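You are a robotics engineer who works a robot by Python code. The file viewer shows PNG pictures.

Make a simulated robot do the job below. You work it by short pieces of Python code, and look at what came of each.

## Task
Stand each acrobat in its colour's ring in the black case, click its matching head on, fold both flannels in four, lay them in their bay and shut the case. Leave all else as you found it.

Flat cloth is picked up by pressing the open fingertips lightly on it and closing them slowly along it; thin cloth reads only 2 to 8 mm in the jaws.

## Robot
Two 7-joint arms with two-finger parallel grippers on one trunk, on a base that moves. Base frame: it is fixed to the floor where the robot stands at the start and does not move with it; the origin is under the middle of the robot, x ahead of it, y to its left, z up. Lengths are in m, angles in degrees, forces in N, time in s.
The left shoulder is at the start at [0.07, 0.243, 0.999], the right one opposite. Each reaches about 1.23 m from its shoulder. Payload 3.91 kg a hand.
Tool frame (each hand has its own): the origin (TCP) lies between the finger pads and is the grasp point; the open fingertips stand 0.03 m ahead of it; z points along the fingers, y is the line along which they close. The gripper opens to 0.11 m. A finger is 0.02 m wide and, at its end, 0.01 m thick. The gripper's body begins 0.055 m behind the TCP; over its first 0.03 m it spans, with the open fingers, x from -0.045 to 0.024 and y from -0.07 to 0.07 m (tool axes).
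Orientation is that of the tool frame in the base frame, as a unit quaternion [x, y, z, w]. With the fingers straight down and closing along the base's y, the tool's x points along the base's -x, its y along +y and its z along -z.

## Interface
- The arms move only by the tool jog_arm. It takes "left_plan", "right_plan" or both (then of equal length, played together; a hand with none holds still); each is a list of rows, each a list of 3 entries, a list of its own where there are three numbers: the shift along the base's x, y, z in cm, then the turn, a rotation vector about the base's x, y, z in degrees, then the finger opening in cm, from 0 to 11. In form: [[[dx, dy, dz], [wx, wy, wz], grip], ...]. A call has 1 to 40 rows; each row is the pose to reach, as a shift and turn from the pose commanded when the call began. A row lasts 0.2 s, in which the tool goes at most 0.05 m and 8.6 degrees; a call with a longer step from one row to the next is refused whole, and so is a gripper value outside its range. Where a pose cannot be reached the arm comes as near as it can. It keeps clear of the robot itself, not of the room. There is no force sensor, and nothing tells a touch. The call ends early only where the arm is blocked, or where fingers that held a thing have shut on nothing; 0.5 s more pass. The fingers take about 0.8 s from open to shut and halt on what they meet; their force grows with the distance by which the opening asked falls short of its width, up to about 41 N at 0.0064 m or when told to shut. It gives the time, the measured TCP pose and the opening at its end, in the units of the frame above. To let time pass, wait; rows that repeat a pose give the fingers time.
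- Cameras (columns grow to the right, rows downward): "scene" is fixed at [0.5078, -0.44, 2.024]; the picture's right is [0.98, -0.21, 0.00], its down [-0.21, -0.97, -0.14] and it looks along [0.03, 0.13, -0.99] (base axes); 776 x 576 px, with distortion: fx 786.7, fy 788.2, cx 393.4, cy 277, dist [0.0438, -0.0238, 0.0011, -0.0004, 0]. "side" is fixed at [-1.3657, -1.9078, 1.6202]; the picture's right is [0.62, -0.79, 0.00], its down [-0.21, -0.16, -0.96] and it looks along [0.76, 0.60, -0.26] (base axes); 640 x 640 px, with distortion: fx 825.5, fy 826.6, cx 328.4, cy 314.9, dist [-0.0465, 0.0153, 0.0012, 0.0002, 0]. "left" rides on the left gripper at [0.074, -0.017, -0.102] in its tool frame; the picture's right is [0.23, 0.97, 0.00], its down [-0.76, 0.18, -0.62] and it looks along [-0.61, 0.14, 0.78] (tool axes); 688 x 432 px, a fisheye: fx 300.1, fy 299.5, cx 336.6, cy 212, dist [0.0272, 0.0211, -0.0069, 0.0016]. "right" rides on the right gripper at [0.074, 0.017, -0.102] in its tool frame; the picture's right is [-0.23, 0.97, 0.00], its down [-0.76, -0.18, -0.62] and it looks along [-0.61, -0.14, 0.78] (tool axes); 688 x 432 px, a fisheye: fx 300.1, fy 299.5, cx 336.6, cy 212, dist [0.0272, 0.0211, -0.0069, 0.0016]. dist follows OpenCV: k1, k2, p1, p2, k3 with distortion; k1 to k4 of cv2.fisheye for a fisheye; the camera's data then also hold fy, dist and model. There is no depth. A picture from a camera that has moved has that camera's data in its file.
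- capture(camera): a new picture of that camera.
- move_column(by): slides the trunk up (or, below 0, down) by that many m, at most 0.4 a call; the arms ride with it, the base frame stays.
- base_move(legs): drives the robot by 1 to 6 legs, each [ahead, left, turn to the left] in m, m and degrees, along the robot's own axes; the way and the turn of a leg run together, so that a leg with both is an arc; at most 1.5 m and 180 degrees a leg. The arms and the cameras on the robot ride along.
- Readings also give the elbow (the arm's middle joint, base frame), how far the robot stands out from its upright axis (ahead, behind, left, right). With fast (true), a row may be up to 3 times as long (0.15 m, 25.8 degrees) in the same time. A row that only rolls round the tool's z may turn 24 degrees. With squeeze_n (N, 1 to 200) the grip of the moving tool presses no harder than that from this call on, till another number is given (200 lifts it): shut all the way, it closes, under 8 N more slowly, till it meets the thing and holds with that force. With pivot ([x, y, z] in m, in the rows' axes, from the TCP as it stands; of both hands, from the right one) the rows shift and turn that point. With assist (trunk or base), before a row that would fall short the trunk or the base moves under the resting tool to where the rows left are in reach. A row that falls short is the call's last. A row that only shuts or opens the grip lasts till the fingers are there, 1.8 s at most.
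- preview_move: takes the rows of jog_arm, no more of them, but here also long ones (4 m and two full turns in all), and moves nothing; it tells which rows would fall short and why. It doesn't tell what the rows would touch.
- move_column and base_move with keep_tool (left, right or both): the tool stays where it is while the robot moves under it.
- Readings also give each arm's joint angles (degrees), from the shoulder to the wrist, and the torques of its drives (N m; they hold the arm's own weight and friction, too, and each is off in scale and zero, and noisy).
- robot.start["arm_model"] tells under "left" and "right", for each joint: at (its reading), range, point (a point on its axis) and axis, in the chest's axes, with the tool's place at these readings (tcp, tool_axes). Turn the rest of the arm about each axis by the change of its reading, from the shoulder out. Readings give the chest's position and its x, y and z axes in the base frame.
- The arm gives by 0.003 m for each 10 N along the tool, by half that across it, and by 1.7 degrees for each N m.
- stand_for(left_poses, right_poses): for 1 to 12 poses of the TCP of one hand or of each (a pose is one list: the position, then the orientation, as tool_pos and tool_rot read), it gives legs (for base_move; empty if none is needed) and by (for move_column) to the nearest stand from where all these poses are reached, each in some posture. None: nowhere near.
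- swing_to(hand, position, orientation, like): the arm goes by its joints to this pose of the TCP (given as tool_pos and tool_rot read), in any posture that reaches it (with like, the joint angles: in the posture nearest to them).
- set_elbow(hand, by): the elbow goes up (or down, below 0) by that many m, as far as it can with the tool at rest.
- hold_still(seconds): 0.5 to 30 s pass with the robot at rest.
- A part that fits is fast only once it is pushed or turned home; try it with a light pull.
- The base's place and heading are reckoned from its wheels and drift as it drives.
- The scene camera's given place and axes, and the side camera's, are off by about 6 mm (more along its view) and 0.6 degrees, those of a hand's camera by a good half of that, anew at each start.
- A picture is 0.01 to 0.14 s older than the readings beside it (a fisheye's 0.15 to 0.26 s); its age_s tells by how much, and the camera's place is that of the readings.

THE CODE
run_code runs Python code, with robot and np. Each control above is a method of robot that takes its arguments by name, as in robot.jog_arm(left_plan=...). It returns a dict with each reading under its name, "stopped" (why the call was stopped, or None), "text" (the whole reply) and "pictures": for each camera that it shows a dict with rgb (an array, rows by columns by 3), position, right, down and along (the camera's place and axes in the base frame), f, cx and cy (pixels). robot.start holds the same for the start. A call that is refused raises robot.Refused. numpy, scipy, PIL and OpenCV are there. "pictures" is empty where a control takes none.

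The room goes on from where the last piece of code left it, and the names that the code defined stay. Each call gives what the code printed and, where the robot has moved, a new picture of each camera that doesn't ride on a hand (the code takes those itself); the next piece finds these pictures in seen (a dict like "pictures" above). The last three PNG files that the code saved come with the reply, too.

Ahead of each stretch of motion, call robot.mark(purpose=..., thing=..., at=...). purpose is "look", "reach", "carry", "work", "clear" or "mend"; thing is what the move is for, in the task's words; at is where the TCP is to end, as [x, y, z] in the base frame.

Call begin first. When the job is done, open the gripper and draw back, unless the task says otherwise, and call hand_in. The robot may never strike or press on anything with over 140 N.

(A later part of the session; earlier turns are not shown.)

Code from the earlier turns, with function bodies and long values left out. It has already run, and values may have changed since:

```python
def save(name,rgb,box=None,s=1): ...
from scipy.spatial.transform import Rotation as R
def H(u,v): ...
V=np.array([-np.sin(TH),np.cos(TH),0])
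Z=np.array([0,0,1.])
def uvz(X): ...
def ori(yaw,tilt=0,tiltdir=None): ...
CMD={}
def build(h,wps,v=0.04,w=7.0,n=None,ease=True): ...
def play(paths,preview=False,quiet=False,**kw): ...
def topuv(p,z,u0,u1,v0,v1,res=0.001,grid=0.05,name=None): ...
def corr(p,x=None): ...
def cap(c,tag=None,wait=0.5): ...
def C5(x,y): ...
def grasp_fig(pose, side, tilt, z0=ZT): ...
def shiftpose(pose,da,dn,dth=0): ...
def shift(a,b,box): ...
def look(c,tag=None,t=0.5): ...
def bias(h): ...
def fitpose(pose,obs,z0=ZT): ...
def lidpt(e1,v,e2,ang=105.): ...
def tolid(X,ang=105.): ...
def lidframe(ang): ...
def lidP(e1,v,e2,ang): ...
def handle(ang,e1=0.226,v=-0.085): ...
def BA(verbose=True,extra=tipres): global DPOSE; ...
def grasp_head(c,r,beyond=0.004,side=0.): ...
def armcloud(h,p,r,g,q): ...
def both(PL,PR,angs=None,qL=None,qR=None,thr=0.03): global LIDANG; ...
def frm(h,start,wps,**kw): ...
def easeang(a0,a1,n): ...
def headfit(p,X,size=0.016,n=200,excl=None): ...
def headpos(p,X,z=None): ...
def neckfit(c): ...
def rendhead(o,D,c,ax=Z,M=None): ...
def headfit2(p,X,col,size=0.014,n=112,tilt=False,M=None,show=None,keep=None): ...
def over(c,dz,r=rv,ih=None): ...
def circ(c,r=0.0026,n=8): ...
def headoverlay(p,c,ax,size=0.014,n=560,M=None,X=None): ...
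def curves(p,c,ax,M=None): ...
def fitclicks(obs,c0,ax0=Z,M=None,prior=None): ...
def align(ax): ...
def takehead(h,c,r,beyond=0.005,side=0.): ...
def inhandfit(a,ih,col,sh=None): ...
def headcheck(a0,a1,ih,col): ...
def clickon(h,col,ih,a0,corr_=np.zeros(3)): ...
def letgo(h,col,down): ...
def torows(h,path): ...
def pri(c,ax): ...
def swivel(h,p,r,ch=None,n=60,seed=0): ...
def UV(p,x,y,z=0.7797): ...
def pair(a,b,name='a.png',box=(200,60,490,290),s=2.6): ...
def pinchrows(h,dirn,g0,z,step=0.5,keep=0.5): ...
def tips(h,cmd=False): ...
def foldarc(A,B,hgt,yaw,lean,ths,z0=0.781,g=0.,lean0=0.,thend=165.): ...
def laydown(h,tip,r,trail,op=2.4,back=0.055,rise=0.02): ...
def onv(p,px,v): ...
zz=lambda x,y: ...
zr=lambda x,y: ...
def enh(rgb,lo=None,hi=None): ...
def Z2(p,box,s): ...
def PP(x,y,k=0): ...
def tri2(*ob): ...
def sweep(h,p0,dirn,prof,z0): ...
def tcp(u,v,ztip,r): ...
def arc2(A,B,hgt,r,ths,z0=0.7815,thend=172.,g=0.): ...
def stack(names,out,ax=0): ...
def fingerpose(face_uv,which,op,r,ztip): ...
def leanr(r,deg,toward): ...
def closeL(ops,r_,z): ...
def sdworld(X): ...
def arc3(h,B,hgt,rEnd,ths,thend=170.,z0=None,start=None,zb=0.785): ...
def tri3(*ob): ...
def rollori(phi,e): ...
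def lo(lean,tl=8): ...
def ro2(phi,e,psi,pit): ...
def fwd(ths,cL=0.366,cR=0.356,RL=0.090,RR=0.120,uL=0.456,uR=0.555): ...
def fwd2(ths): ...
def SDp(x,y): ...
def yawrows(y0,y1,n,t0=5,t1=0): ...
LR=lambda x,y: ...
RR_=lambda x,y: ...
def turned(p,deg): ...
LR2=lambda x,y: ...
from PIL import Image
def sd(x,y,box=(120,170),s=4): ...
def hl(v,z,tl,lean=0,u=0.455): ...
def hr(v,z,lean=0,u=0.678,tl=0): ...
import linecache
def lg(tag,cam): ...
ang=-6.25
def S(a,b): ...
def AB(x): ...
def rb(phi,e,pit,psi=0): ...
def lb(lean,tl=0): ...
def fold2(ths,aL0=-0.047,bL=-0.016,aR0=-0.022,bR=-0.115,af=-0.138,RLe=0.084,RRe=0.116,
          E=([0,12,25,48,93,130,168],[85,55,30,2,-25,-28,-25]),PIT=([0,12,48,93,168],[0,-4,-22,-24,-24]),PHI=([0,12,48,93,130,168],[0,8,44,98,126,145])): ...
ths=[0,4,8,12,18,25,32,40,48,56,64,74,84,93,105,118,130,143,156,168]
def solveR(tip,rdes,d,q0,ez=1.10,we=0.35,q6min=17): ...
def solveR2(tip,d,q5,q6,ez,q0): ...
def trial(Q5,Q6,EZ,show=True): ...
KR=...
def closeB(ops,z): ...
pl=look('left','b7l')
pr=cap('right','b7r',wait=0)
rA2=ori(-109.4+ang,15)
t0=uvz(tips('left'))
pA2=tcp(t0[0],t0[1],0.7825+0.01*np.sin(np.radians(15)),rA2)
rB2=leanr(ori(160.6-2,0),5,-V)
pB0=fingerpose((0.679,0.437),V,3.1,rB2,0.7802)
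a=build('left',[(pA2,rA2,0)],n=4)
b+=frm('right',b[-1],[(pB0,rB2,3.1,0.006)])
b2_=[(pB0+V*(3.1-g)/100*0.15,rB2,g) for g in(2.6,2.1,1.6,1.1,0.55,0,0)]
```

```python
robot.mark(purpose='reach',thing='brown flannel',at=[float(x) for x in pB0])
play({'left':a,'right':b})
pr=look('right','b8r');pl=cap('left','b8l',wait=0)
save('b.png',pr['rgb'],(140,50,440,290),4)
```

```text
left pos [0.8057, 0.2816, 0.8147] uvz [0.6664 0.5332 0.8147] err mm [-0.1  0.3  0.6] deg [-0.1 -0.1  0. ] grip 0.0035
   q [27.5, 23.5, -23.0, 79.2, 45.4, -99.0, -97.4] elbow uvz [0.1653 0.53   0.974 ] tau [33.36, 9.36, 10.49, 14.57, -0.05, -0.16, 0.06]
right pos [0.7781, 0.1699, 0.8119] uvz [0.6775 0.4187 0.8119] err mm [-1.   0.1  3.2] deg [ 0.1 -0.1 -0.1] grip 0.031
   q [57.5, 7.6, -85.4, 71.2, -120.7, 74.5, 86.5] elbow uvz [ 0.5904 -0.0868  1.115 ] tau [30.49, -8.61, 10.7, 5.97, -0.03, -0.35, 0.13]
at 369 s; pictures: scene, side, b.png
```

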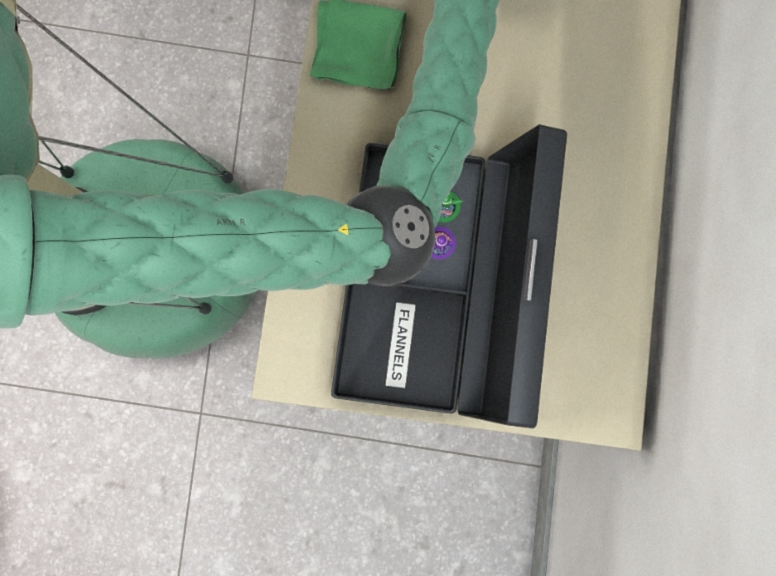

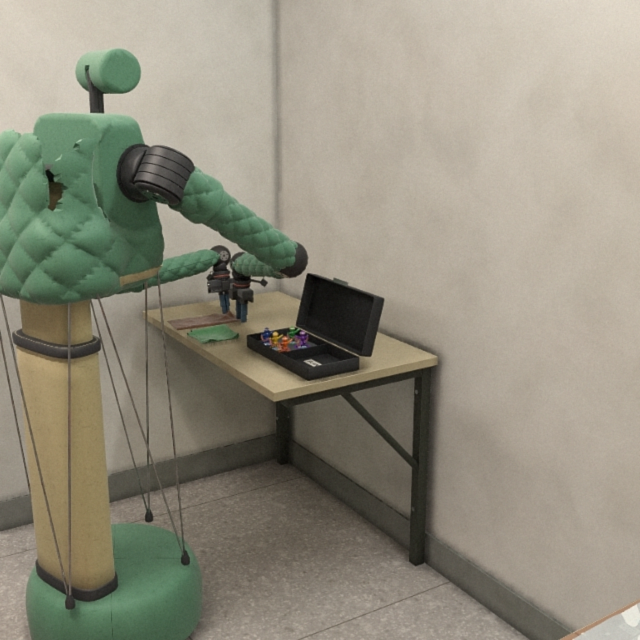

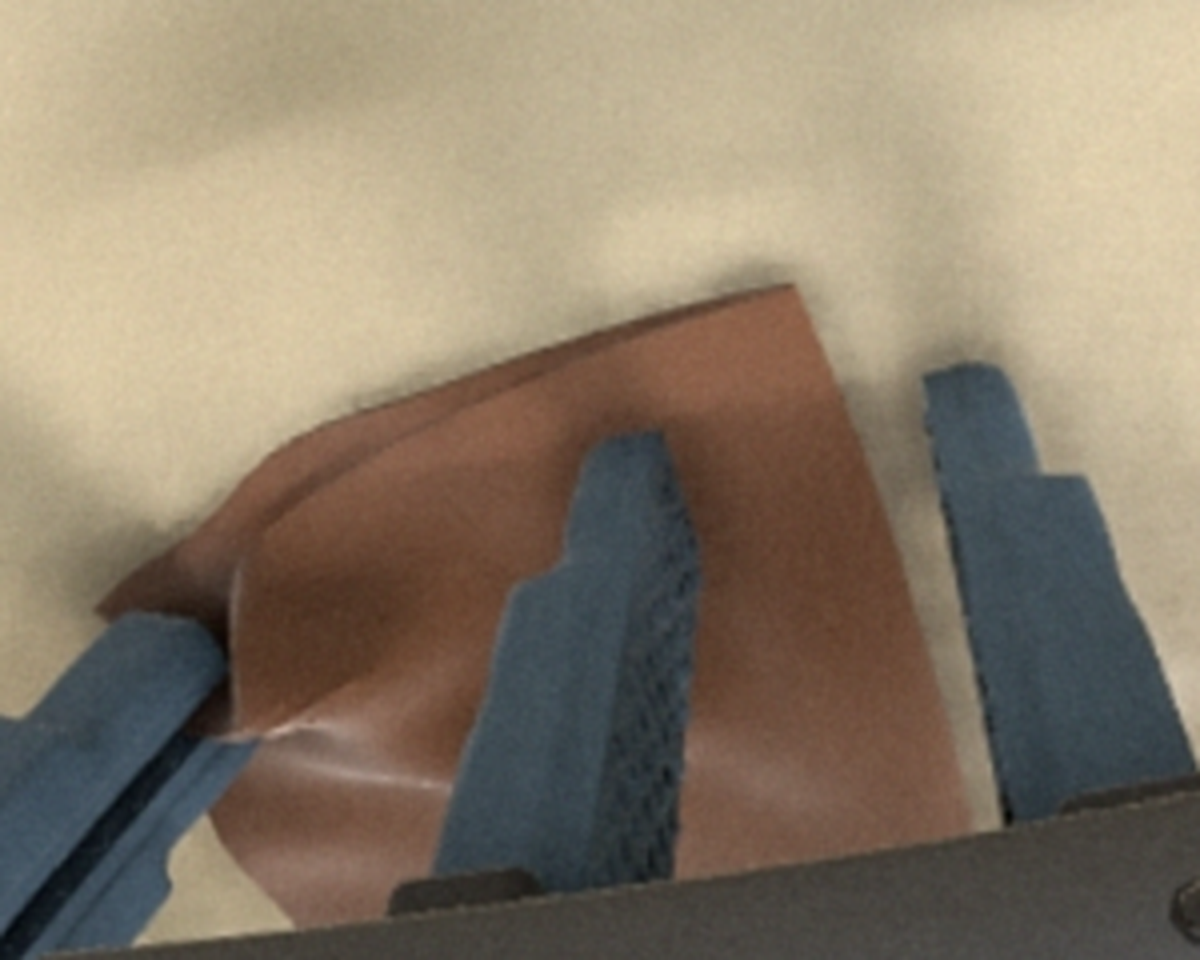

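```python
robot.mark(purpose='work',thing='brown flannel',at=[float(x) for x in b2_[-1][0]])
play({'right':b2_})
pr=look('right','b9r');pl=cap('left','b9l',wait=0)
save('b.png',pr['rgb'],(140,50,440,290),4);save('a.png',pl['rgb'],None,2)
```

```text
right pos [0.7805, 0.1733, 0.8124] uvz [0.6786 0.4227 0.8124] err mm [-0.1 -0.9  3.7] deg [ 0.5 -0.1 -0.4] grip 0.0024
   q [57.5, 7.2, -85.2, 70.6, -120.6, 74.2, 86.5] elbow uvz [ 0.589  -0.0831  1.115 ] tau [29.26, -8.9, 9.82, 6.31, 0.08, -0.09, 0.01]
at 372 s; pictures: scene, side, b.png, a.png
```

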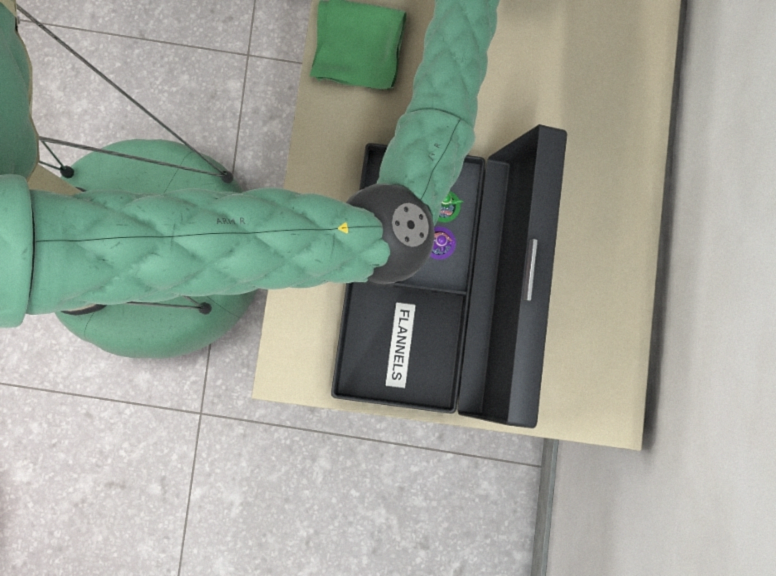

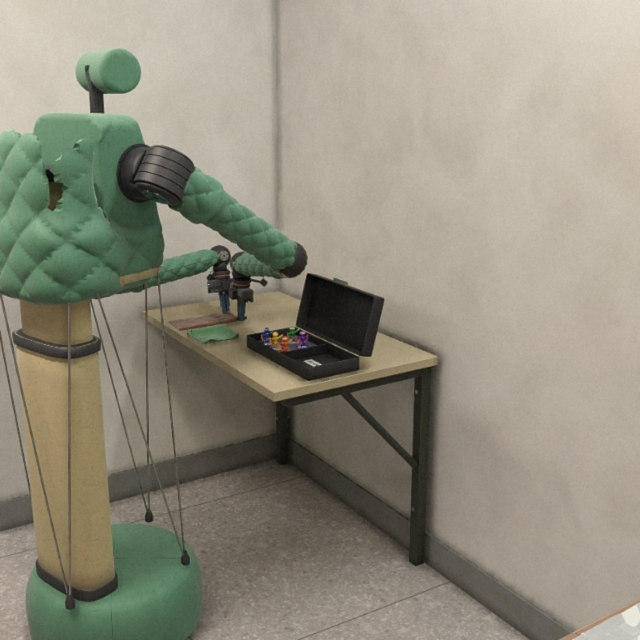

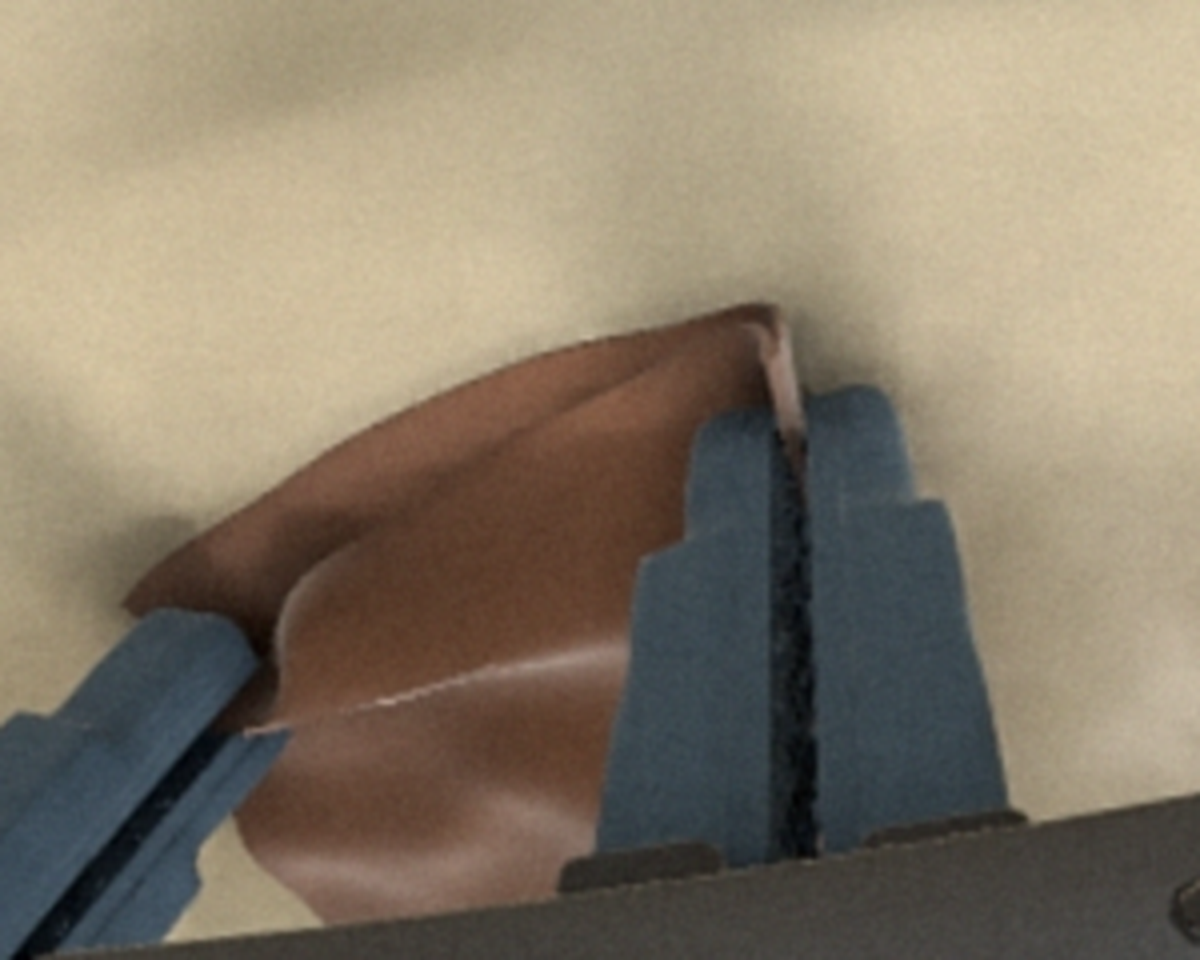

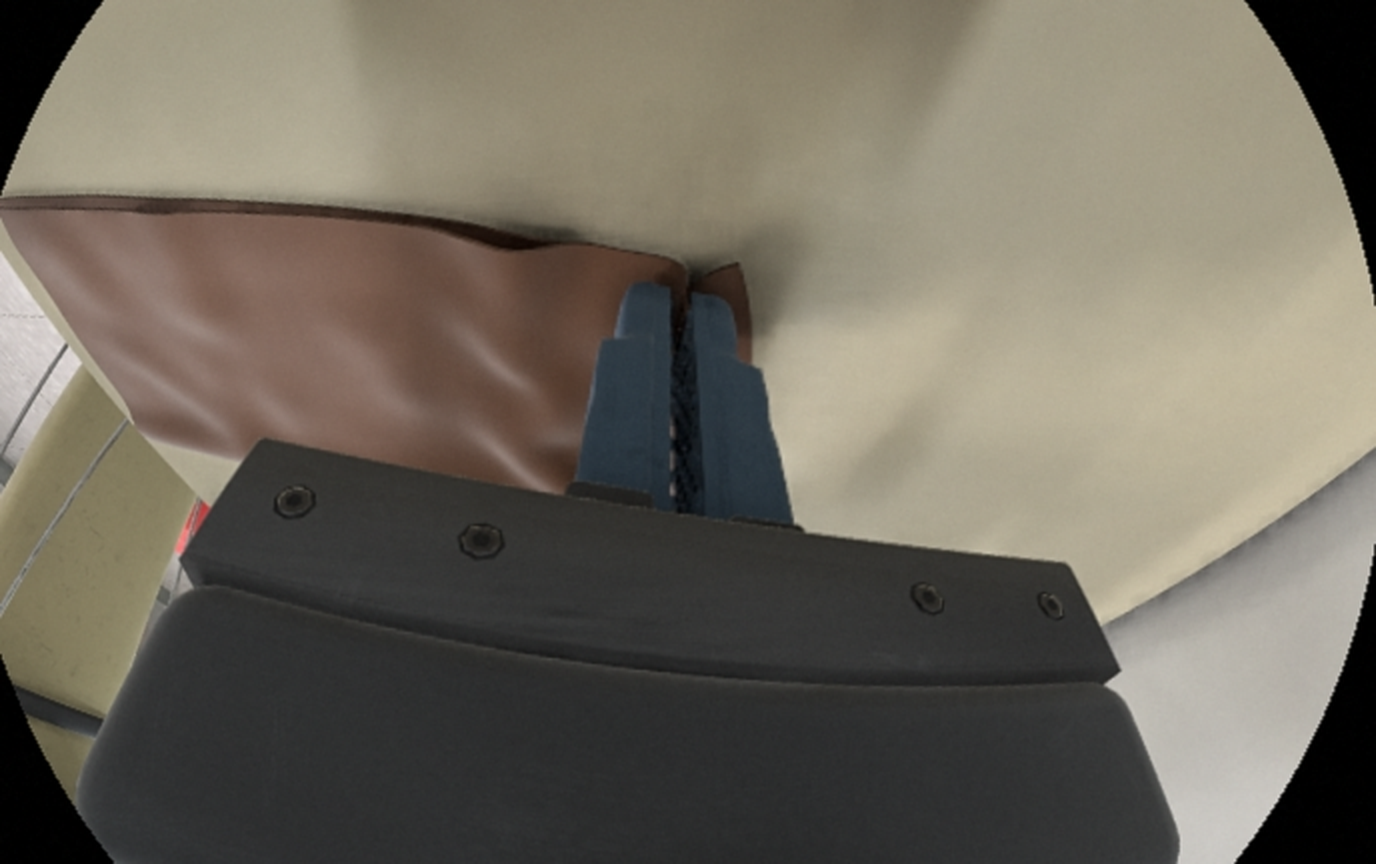

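```python
print(AB(uvz(tips('left'))),AB(uvz(tips('right'))),'near crease',AB(UV(pl,140,432,0.784)),'open edge',AB(UV(pl,20,197)),AB(UV(pl,300,204)))
THK=np.array(ths,float);KR2=list(KR);KR2[0]=CMD['right'][1]
from scipy.spatial.transform import RotationSpline
SP=RotationSpline(THK,R.concatenate(KR2))
def pose2(th,af=-0.138,RLe=0.084,RRe=0.116,bL=-0.0175,bR=-0.1125):
    t=np.radians(th)
    r=SP(float(min(th,168)));RR=np.interp(th,[0,60,168],[0.116,0.110,RRe])
    B=(tcp(*S(af+RR*np.cos(t),np.interp(th,[0,15],[-0.1135,bR])),np.interp(th,[0,40,168],[0.7825,0.786,0.786])+0.105*np.sin(t),r),r,0.)
    r=lb(np.interp(th,[0,48,93,168],[0,0,16,32]),np.interp(th,[0,40],[15,9]))
    RL=np.interp(th,[0,60,168],[0.092,0.082,RLe])
    A=(tcp(*S(af+RL*np.cos(t),np.interp(th,[0,15],[-0.016,bL])),np.interp(th,[0,40,168],[0.785,0.787,0.786])+0.080*np.sin(t),r),r,0.)
    return A,B
def timed(f,t0,t1,w=6.8,v=0.018):
    tt=np.linspace(t0,t1,200);P=[f(t) for t in tt];c=[0]
    for x,y in zip(P,P[1:]):
        c.append(c[-1]+max(max(np.linalg.norm(p[0]-q[0])/v,np.degrees((p[1]*q[1].inv()).magnitude())/w) for p,q in zip(x,y)))
    n=int(np.ceil(c[-1]+1));wt=np.ones(n);wt[0]=wt[-1]=0.5
    return np.interp(np.cumsum(wt)/wt.sum()*c[-1],c,tt)
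T1=timed(pose2,0,95);T2=timed(pose2,95,168)
F=[pose2(t) for t in np.r_[T1,T2]];a=[f[0] for f in F];b=[f[1] for f in F];print(len(T1),len(T2))
print([round(float(np.linalg.norm(x[0]+x[1].apply([0,0,.03])-y[0]-y[1].apply([0,0,.03]))),3) for x,y in zip(a,b)], np.linalg.norm(tips('left')-tips('right')))
q1=q2=None
for k in range(0,len(a),6): q1,q2=both(a[k:k+6],b[k:k+6],qL=q1,qR=q2,thr=0.03)
r=play({'left':a,'right':b},preview=True)
```

```text
[-0.0457 -0.0157  0.7856] [-0.0222 -0.1135  0.7825] near crease [-0.2733 -0.1376  0.784 ] open edge [-0.2615 -0.0068  0.7797] [-0.145  -0.0015  0.7797]
22 10
[0.1, 0.1, 0.099, 0.099, 0.098, 0.098, 0.098, 0.098, 0.098, 0.098, 0.098, 0.098, 0.098, 0.098, 0.098, 0.098, 0.098, 0.098, 0.098, 0.098, 0.098, 0.098, 0.098, 0.098, 0.098, 0.098, 0.099, 0.099, 0.099, 0.1, 0.1, 0.1] 0.10063468800605471
6 rows ik err 0.0000 [  28.   24.  -24.   83.   44. -101.  -95.] [  51.   19.  -83.   88. -143.   46.   96.] elbows [0.1655 0.5416 0.9734] [ 0.5833 -0.193   1.079 ] {'l:fing/table': (0.006, 0), 'r:fing/table': (0.005, 0), 'arms': (0.029, 0)}
6 rows ik err 0.0001 [  25.   27.  -23.   91.   43. -104.  -92.] [  52.   24.  -88.   93. -155.   18.   79.] elbows [0.1382 0.5574 0.9737] [ 0.5896 -0.2462  1.0913] {'arms': (0.079, 0)}
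6 rows ik err 0.0002 [ 18.  31. -18. 101.  45. -97. -93.] [  57.   25.  -96.   96. -164.    9.   55.] elbows [0.0675 0.5661 0.9612] [ 0.6112 -0.2434  1.1237] {'arms': (0.083, 5)}
6 rows ik err 0.0002 [ 10.  33. -13. 107.  46. -89. -95.] [  64.   23. -106.   97. -164.    4.   30.] elbows [0.0012 0.5655 0.9538] [ 0.638  -0.2127  1.1695] {'arms': (0.081, 5)}
6 rows ik err 0.0002 [  -3.   34.   -6.  111.   47.  -74. -102.] [  73.   13. -121.   96. -164.    6.    6.] elbows [-0.0957  0.543   0.9468] [ 0.6563 -0.1195  1.228 ] {'arms': (0.079, 2)}
2 rows ik err 0.0002 [  -5.   33.   -5.  110.   48.  -69. -105.] [  74.   10. -124.   96. -164.   11.    3.] elbows [-0.114   0.5317  0.9437] [ 0.6539 -0.0883  1.2379] {'l:fing/table': (0.018, 1), 'r:fing/table': (0.019, 1), 'r:body/table': (0.028, 1), 'arms': (0.08, 1)}
every row is in reach
at 372 s; pictures: scene, side
```

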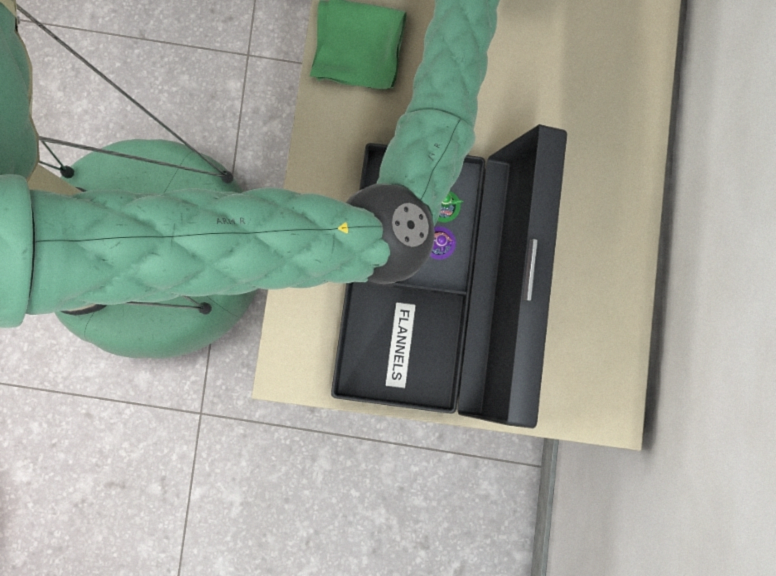

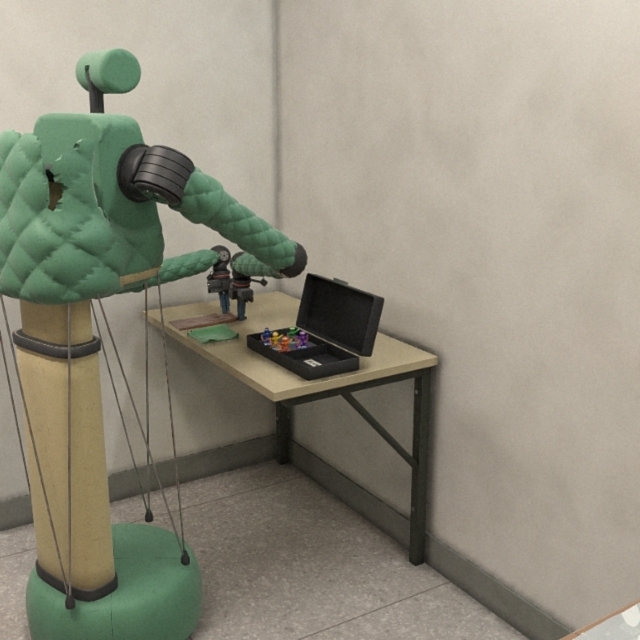

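```python
n1=len(T1)
robot.mark(purpose='work',thing='brown flannel',at=[float(x) for x in b[-1][0]])
play({'left':a[:n1],'right':b[:n1]})
pl=look('left','b10l');pr=cap('right','b10r',wait=0);pd=cap('side',wait=0)
save('a.png',pd['rgb'],(150,260,260,350),10);save('b.png',pl['rgb'],None,2);save('c.png',pr['rgb'],None,2)
```

```text
left pos [0.7065, 0.3236, 0.8949] uvz [0.5589 0.5399 0.8949] err mm [-0.1 -0.1  0.2] deg [0.1 0.1 0. ] grip 0.0035
   q [12.1, 32.2, -13.7, 105.9, 45.8, -91.6, -94.4] elbow uvz [0.0165 0.5613 0.96  ] tau [23.7, 17.53, 12.76, 14.12, -0.16, 0.24, 0.1]
right pos [0.6625, 0.2037, 0.9028] uvz [0.5572 0.4122 0.9028] err mm [-0.1 -0.6  0.6] deg [ 0.   0.3 -0.2] grip 0.0022
   q [58.4, 24.3, -97.8, 97.6, -140.8, 7.8, 10.8] elbow uvz [ 0.6151 -0.2414  1.133 ] tau [29.39, -1.46, 13.38, 8.77, -0.14, -0.92, 0.12]
at 377 s; pictures: scene, side, a.png, b.png, c.png
```

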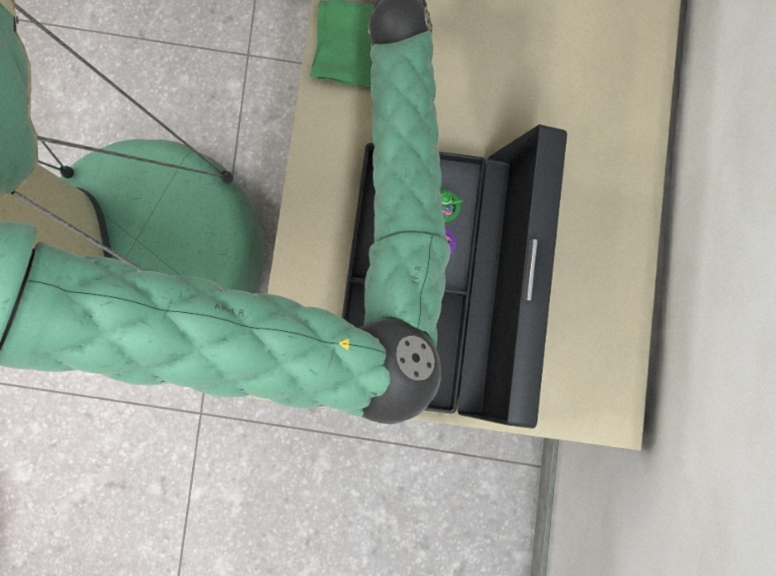

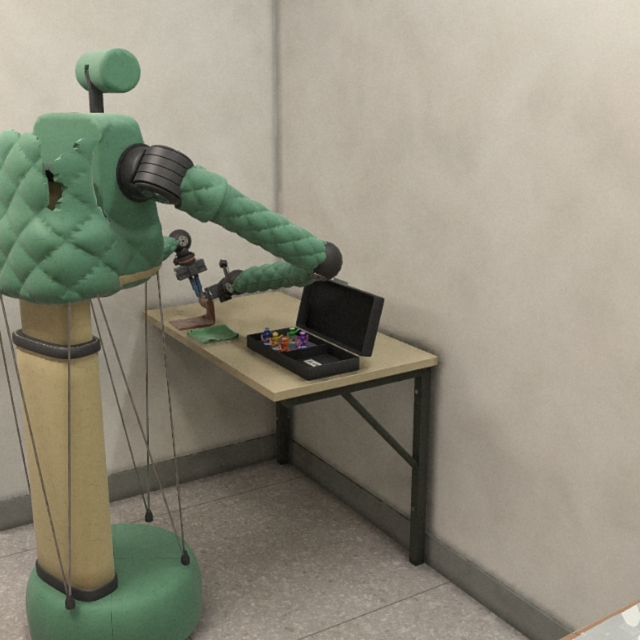

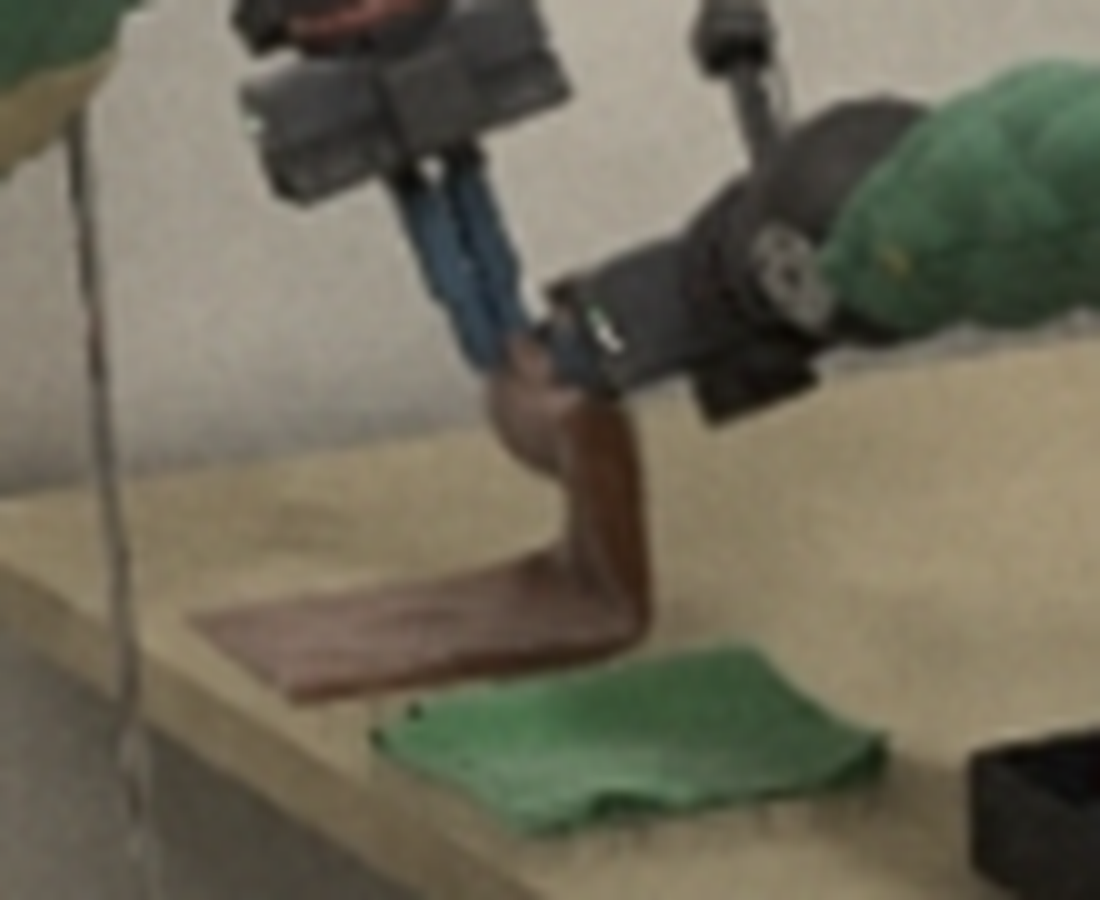

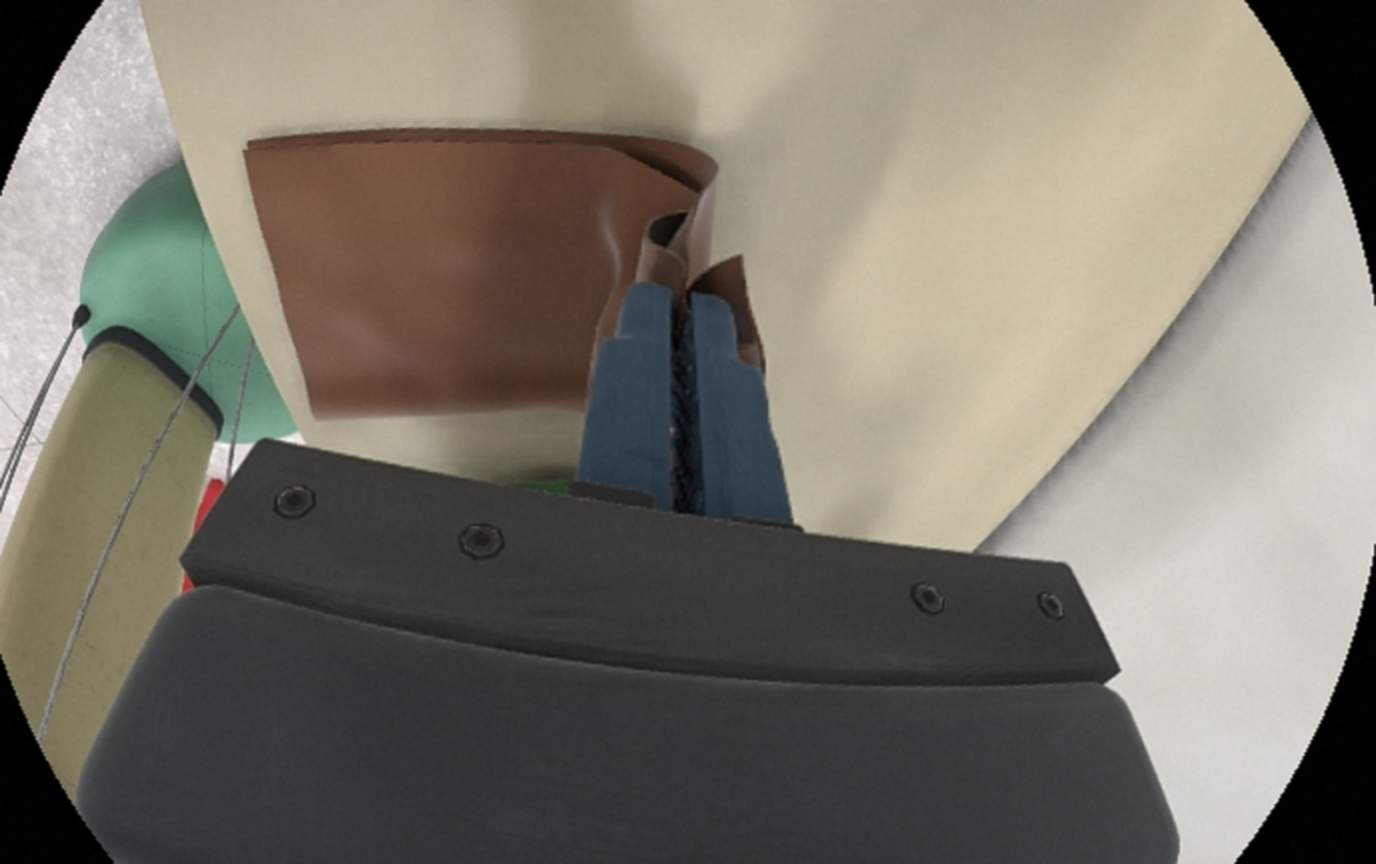

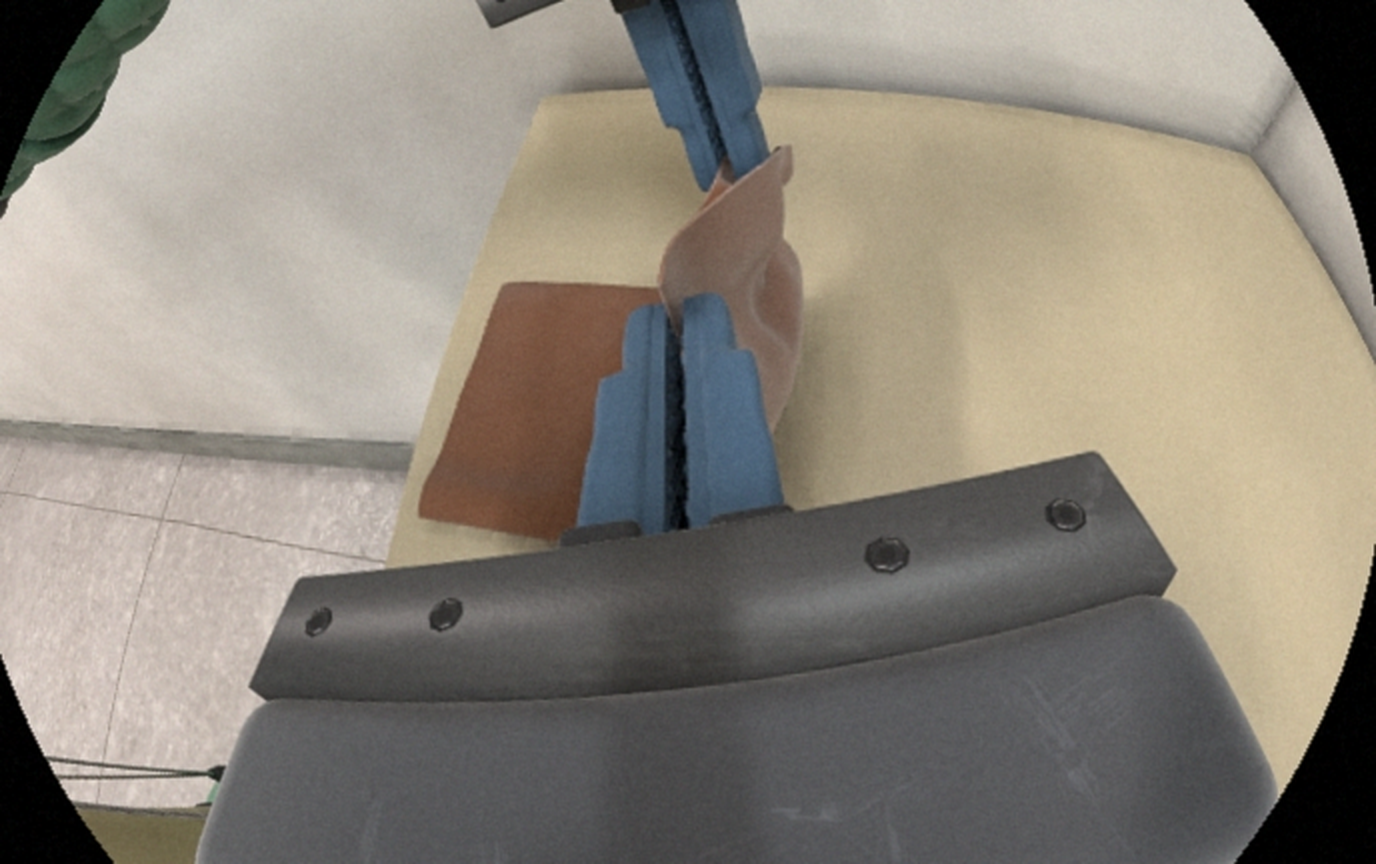

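```python
print('near open low',AB(UV(pl,247,142)),'top',AB(UV(pl,245,150,0.7815)),'near crease',AB(UV(pl,313,419,0.783)),AB(UV(pr,420,517,0.783)),AB(tri3((pl,313,419),(pr,420,517))[0]))
print('open edge',AB(UV(pl,450,128)),AB(UV(pl,620,134)),'foot',AB(UV(pl,718,165,0.79)),'crease edge',AB(UV(pl,580,411,0.784)))
```

```text
near open low [-0.273  -0.0076  0.7797] top [-0.2734 -0.0096  0.7815] near crease [-0.2716 -0.1418  0.783 ] [-0.2681 -0.1454  0.783 ] [-0.2716 -0.1446  0.7797]
open edge [-0.2034 -0.0045  0.7797] [-0.1457 -0.0031  0.7797] foot [-0.1114 -0.0065  0.79  ] crease edge [-0.1424 -0.1419  0.784 ]
at 377 s; pictures: none, as the robot has not moved
```

```python
def pose3(th):
    s=np.clip((th-95)/45,0,1);s=s*s*(3-2*s)
    return pose2(th,af=-0.138+0.003*s,bL=-0.0175-0.009*s,bR=-0.1125-0.011*s)
F=[pose3(t) for t in timed(pose3,95,169,v=0.016)];a=[f[0] for f in F];b=[f[1] for f in F]
print(AB(uvz(a[-1][0]+a[-1][1].apply([0,0,.03]))),AB(uvz(b[-1][0]+b[-1][1].apply([0,0,.03]))))
both(a,b,thr=0.03)
r=robot.preview_move(left_plan=torows('left',a),right_plan=torows('right',b));print(r['text'])
if 'every row' in r['text']:
    play({'left':a,'right':b})
    pl=look('left','b11l');pr=cap('right','b11r',wait=0);pd=cap('side',wait=0)
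    save('a.png',pd['rgb'],(150,260,260,350),10);save('b.png',pl['rgb'],None,2);save('c.png',pr['rgb'],None,2)
```

```text
[-0.2175 -0.0265  0.8013] [-0.2489 -0.1235  0.806 ]
11 rows ik err 0.0001 [  -5.   33.   -6.  110.   47.  -69. -104.] [  72.   12. -122.   97. -156.   12.   -8.] elbows [-0.1127  0.5269  0.9418] [ 0.6517 -0.1104  1.2234] {'l:fing/table': (0.017, 10), 'r:fing/table': (0.017, 10), 'r:body/table': (0.027, 10), 'arms': (0.08, 3)}
every row is in reach
left pos [0.6306, 0.3498, 0.8265] uvz [0.4786 0.5394 0.8265] err mm [-0.3 -0.2  0.1] deg [-0.2  0.2 -0.1] grip 0.0035
   q [-5.6, 32.8, -5.5, 110.6, 47.5, -69.3, -104.5] elbow uvz [-0.1176  0.5237  0.946 ] tau [13.17, 20.33, 13.0, 14.87, -0.54, 0.95, 0.19]
right pos [0.5725, 0.2418, 0.826] uvz [0.4597 0.4182 0.826 ] err mm [ 1.  -0.4  0.7] deg [-0.1 -0.1 -0.1] grip 0.0024
   q [68.7, 14.4, -116.8, 97.3, -143.7, 14.8, -24.5] elbow uvz [ 0.6428 -0.1394  1.194 ] tau [29.88, -4.5, 12.31, 7.95, -0.2, -0.68, 0.15]
at 380 s; pictures: scene, side, a.png, b.png, c.png
```

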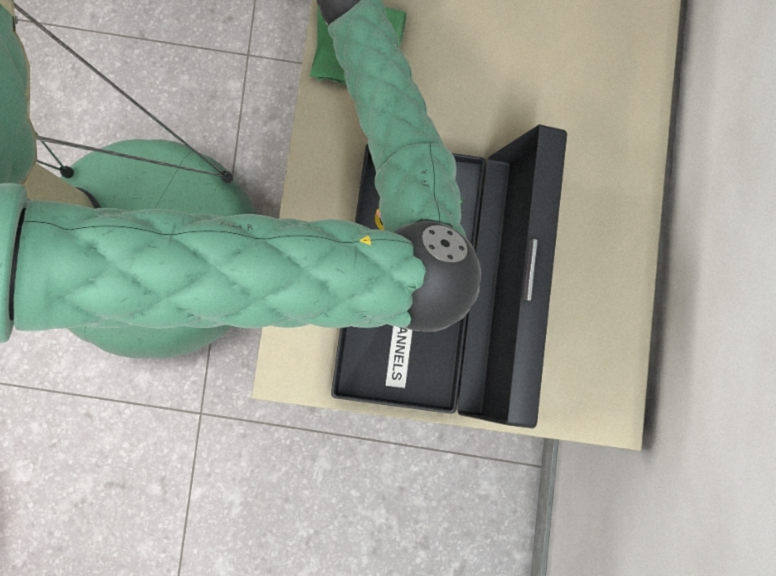

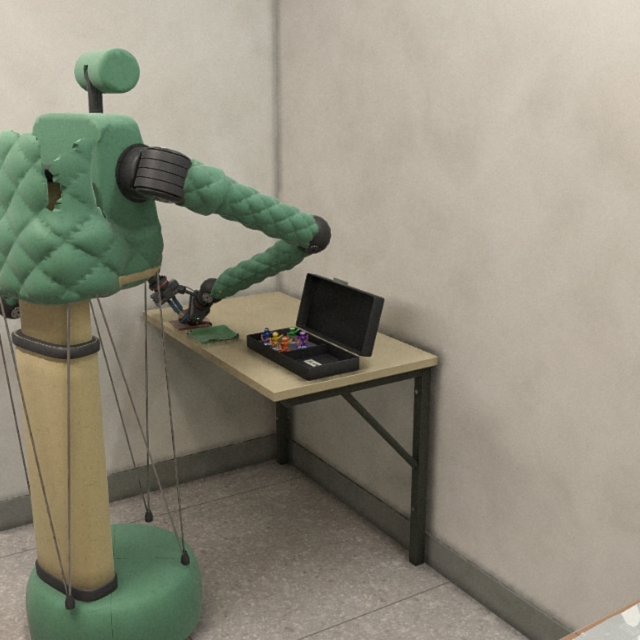

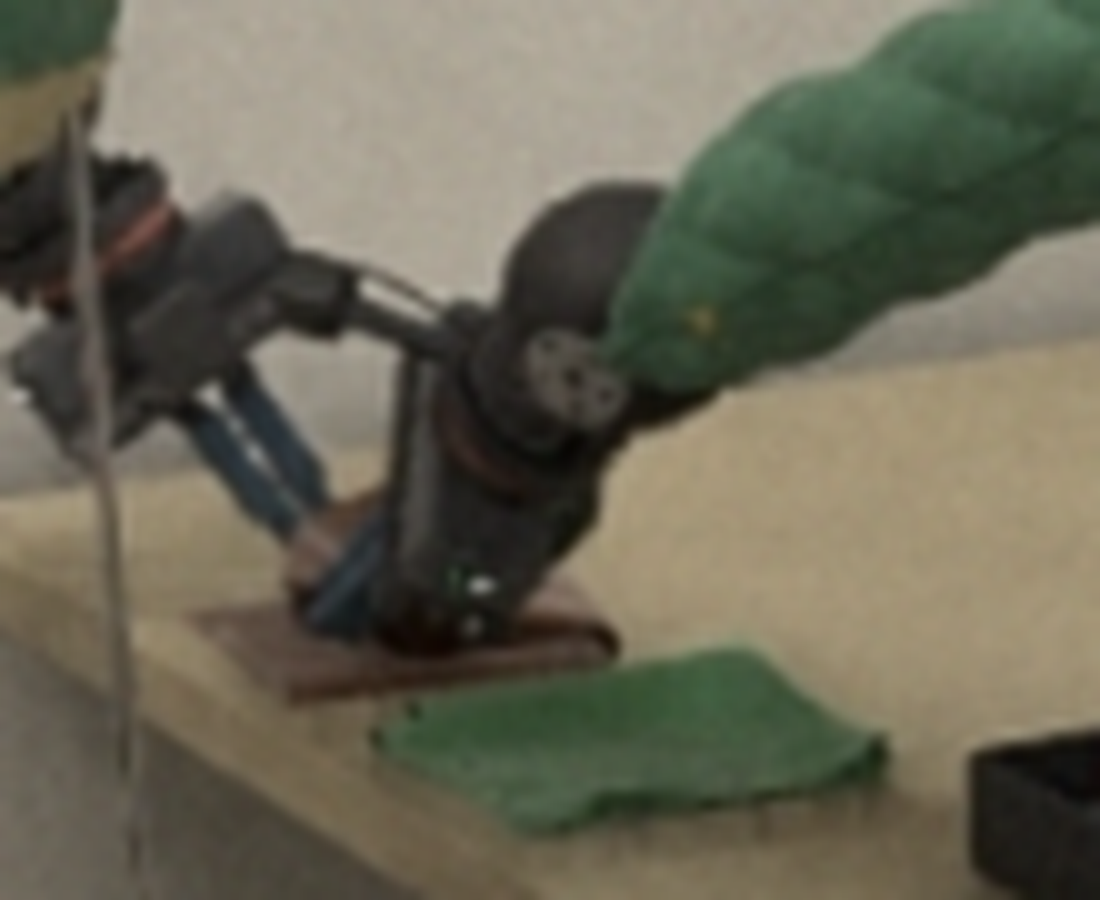

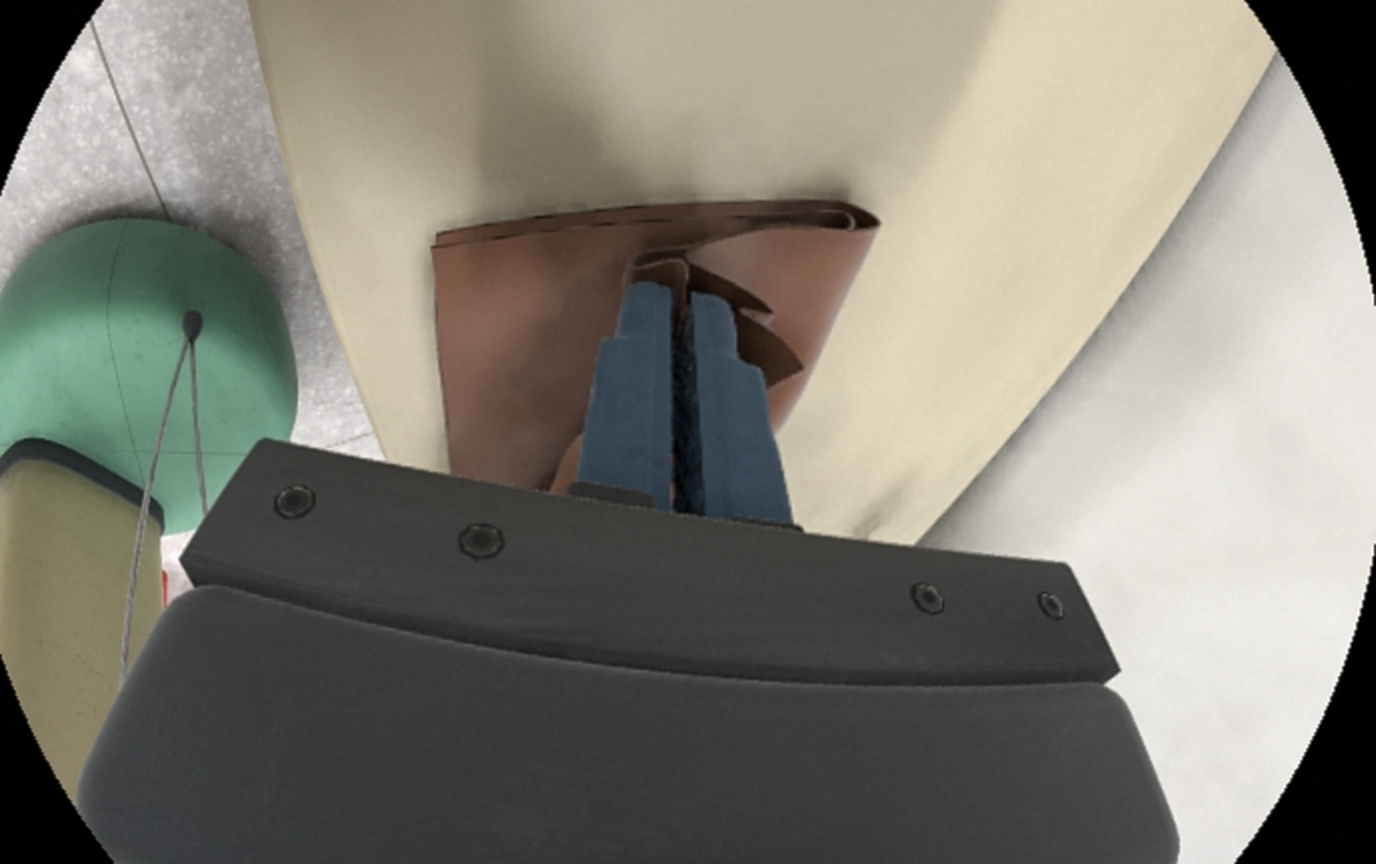

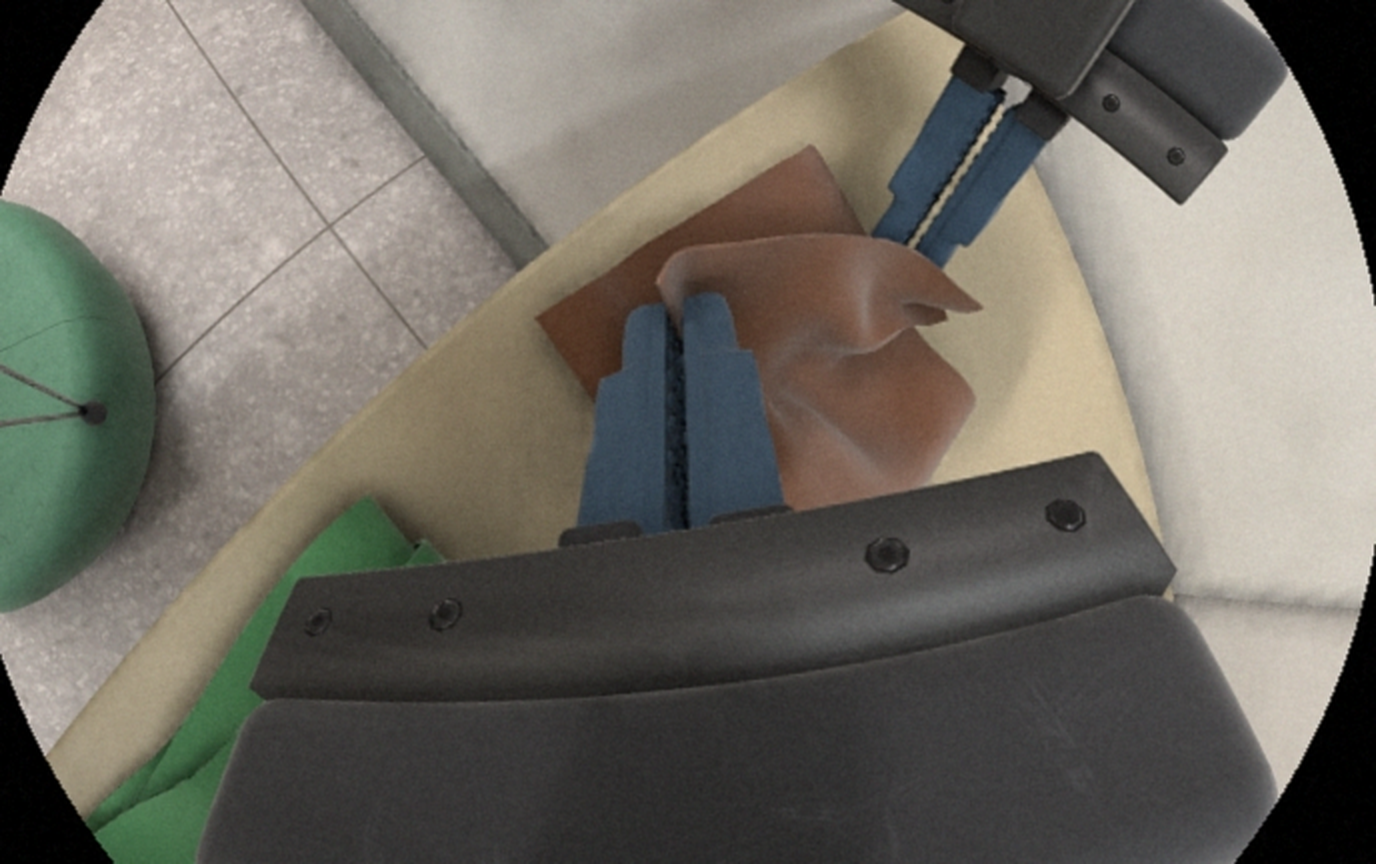

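```python
print('near open',AB(UV(pl,437,232)),'spine',AB(UV(pl,880,222,0.787)),AB(UV(pl,800,400,0.79)),AB(tri3((pl,880,222),(pr,975,400))[0]))
print('tab',AB(tri3((pl,772,312),(pr,946,318))[0]),AB(tri3((pl,803,370),(pr,983,308))[0]),tri3((pl,803,370),(pr,983,308))[1],'near crease',AB(UV(pr,536,318,0.783)))
ims=[]
for tag in ('g-dn','g-rel','g-sw'):
    ims.append(np.vstack([np.array(Image.fromarray(lg(tag,c)['rgb']).crop((200,40,560,270)).resize((720,460),Image.BICUBIC)) for c in('left','right')]))
Image.fromarray(np.hstack(ims)).save('a.png')
Image.fromarray(np.hstack([Z2(pl,(290,90,450,230),6),Z2(pr,(370,80,530,220),6)])).save('b.png')
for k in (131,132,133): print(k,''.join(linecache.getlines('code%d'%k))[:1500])
```

```text
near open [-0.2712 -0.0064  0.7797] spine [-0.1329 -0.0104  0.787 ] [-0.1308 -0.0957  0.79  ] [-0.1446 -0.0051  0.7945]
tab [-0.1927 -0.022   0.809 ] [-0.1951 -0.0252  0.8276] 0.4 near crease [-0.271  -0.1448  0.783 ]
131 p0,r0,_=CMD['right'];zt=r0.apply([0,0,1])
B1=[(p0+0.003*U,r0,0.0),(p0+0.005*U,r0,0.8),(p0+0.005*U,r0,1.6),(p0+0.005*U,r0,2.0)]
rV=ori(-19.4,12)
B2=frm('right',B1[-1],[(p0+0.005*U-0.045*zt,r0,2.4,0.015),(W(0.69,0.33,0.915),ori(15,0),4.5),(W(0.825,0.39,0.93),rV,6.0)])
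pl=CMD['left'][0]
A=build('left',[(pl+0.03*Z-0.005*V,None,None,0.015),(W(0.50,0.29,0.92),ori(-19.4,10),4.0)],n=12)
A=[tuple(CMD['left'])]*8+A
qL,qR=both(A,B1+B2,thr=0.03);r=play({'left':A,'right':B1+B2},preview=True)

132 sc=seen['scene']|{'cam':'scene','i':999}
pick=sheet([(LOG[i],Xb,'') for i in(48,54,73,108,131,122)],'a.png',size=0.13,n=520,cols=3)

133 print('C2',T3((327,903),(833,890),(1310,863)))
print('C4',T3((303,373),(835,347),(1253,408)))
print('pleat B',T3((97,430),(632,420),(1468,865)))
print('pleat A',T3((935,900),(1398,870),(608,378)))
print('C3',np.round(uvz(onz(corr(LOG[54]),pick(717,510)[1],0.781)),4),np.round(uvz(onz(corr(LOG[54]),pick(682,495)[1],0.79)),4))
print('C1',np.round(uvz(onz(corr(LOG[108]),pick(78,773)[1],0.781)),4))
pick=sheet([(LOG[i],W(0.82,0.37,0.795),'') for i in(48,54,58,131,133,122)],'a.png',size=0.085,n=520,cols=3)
at 380 s; pictures: b.png
```

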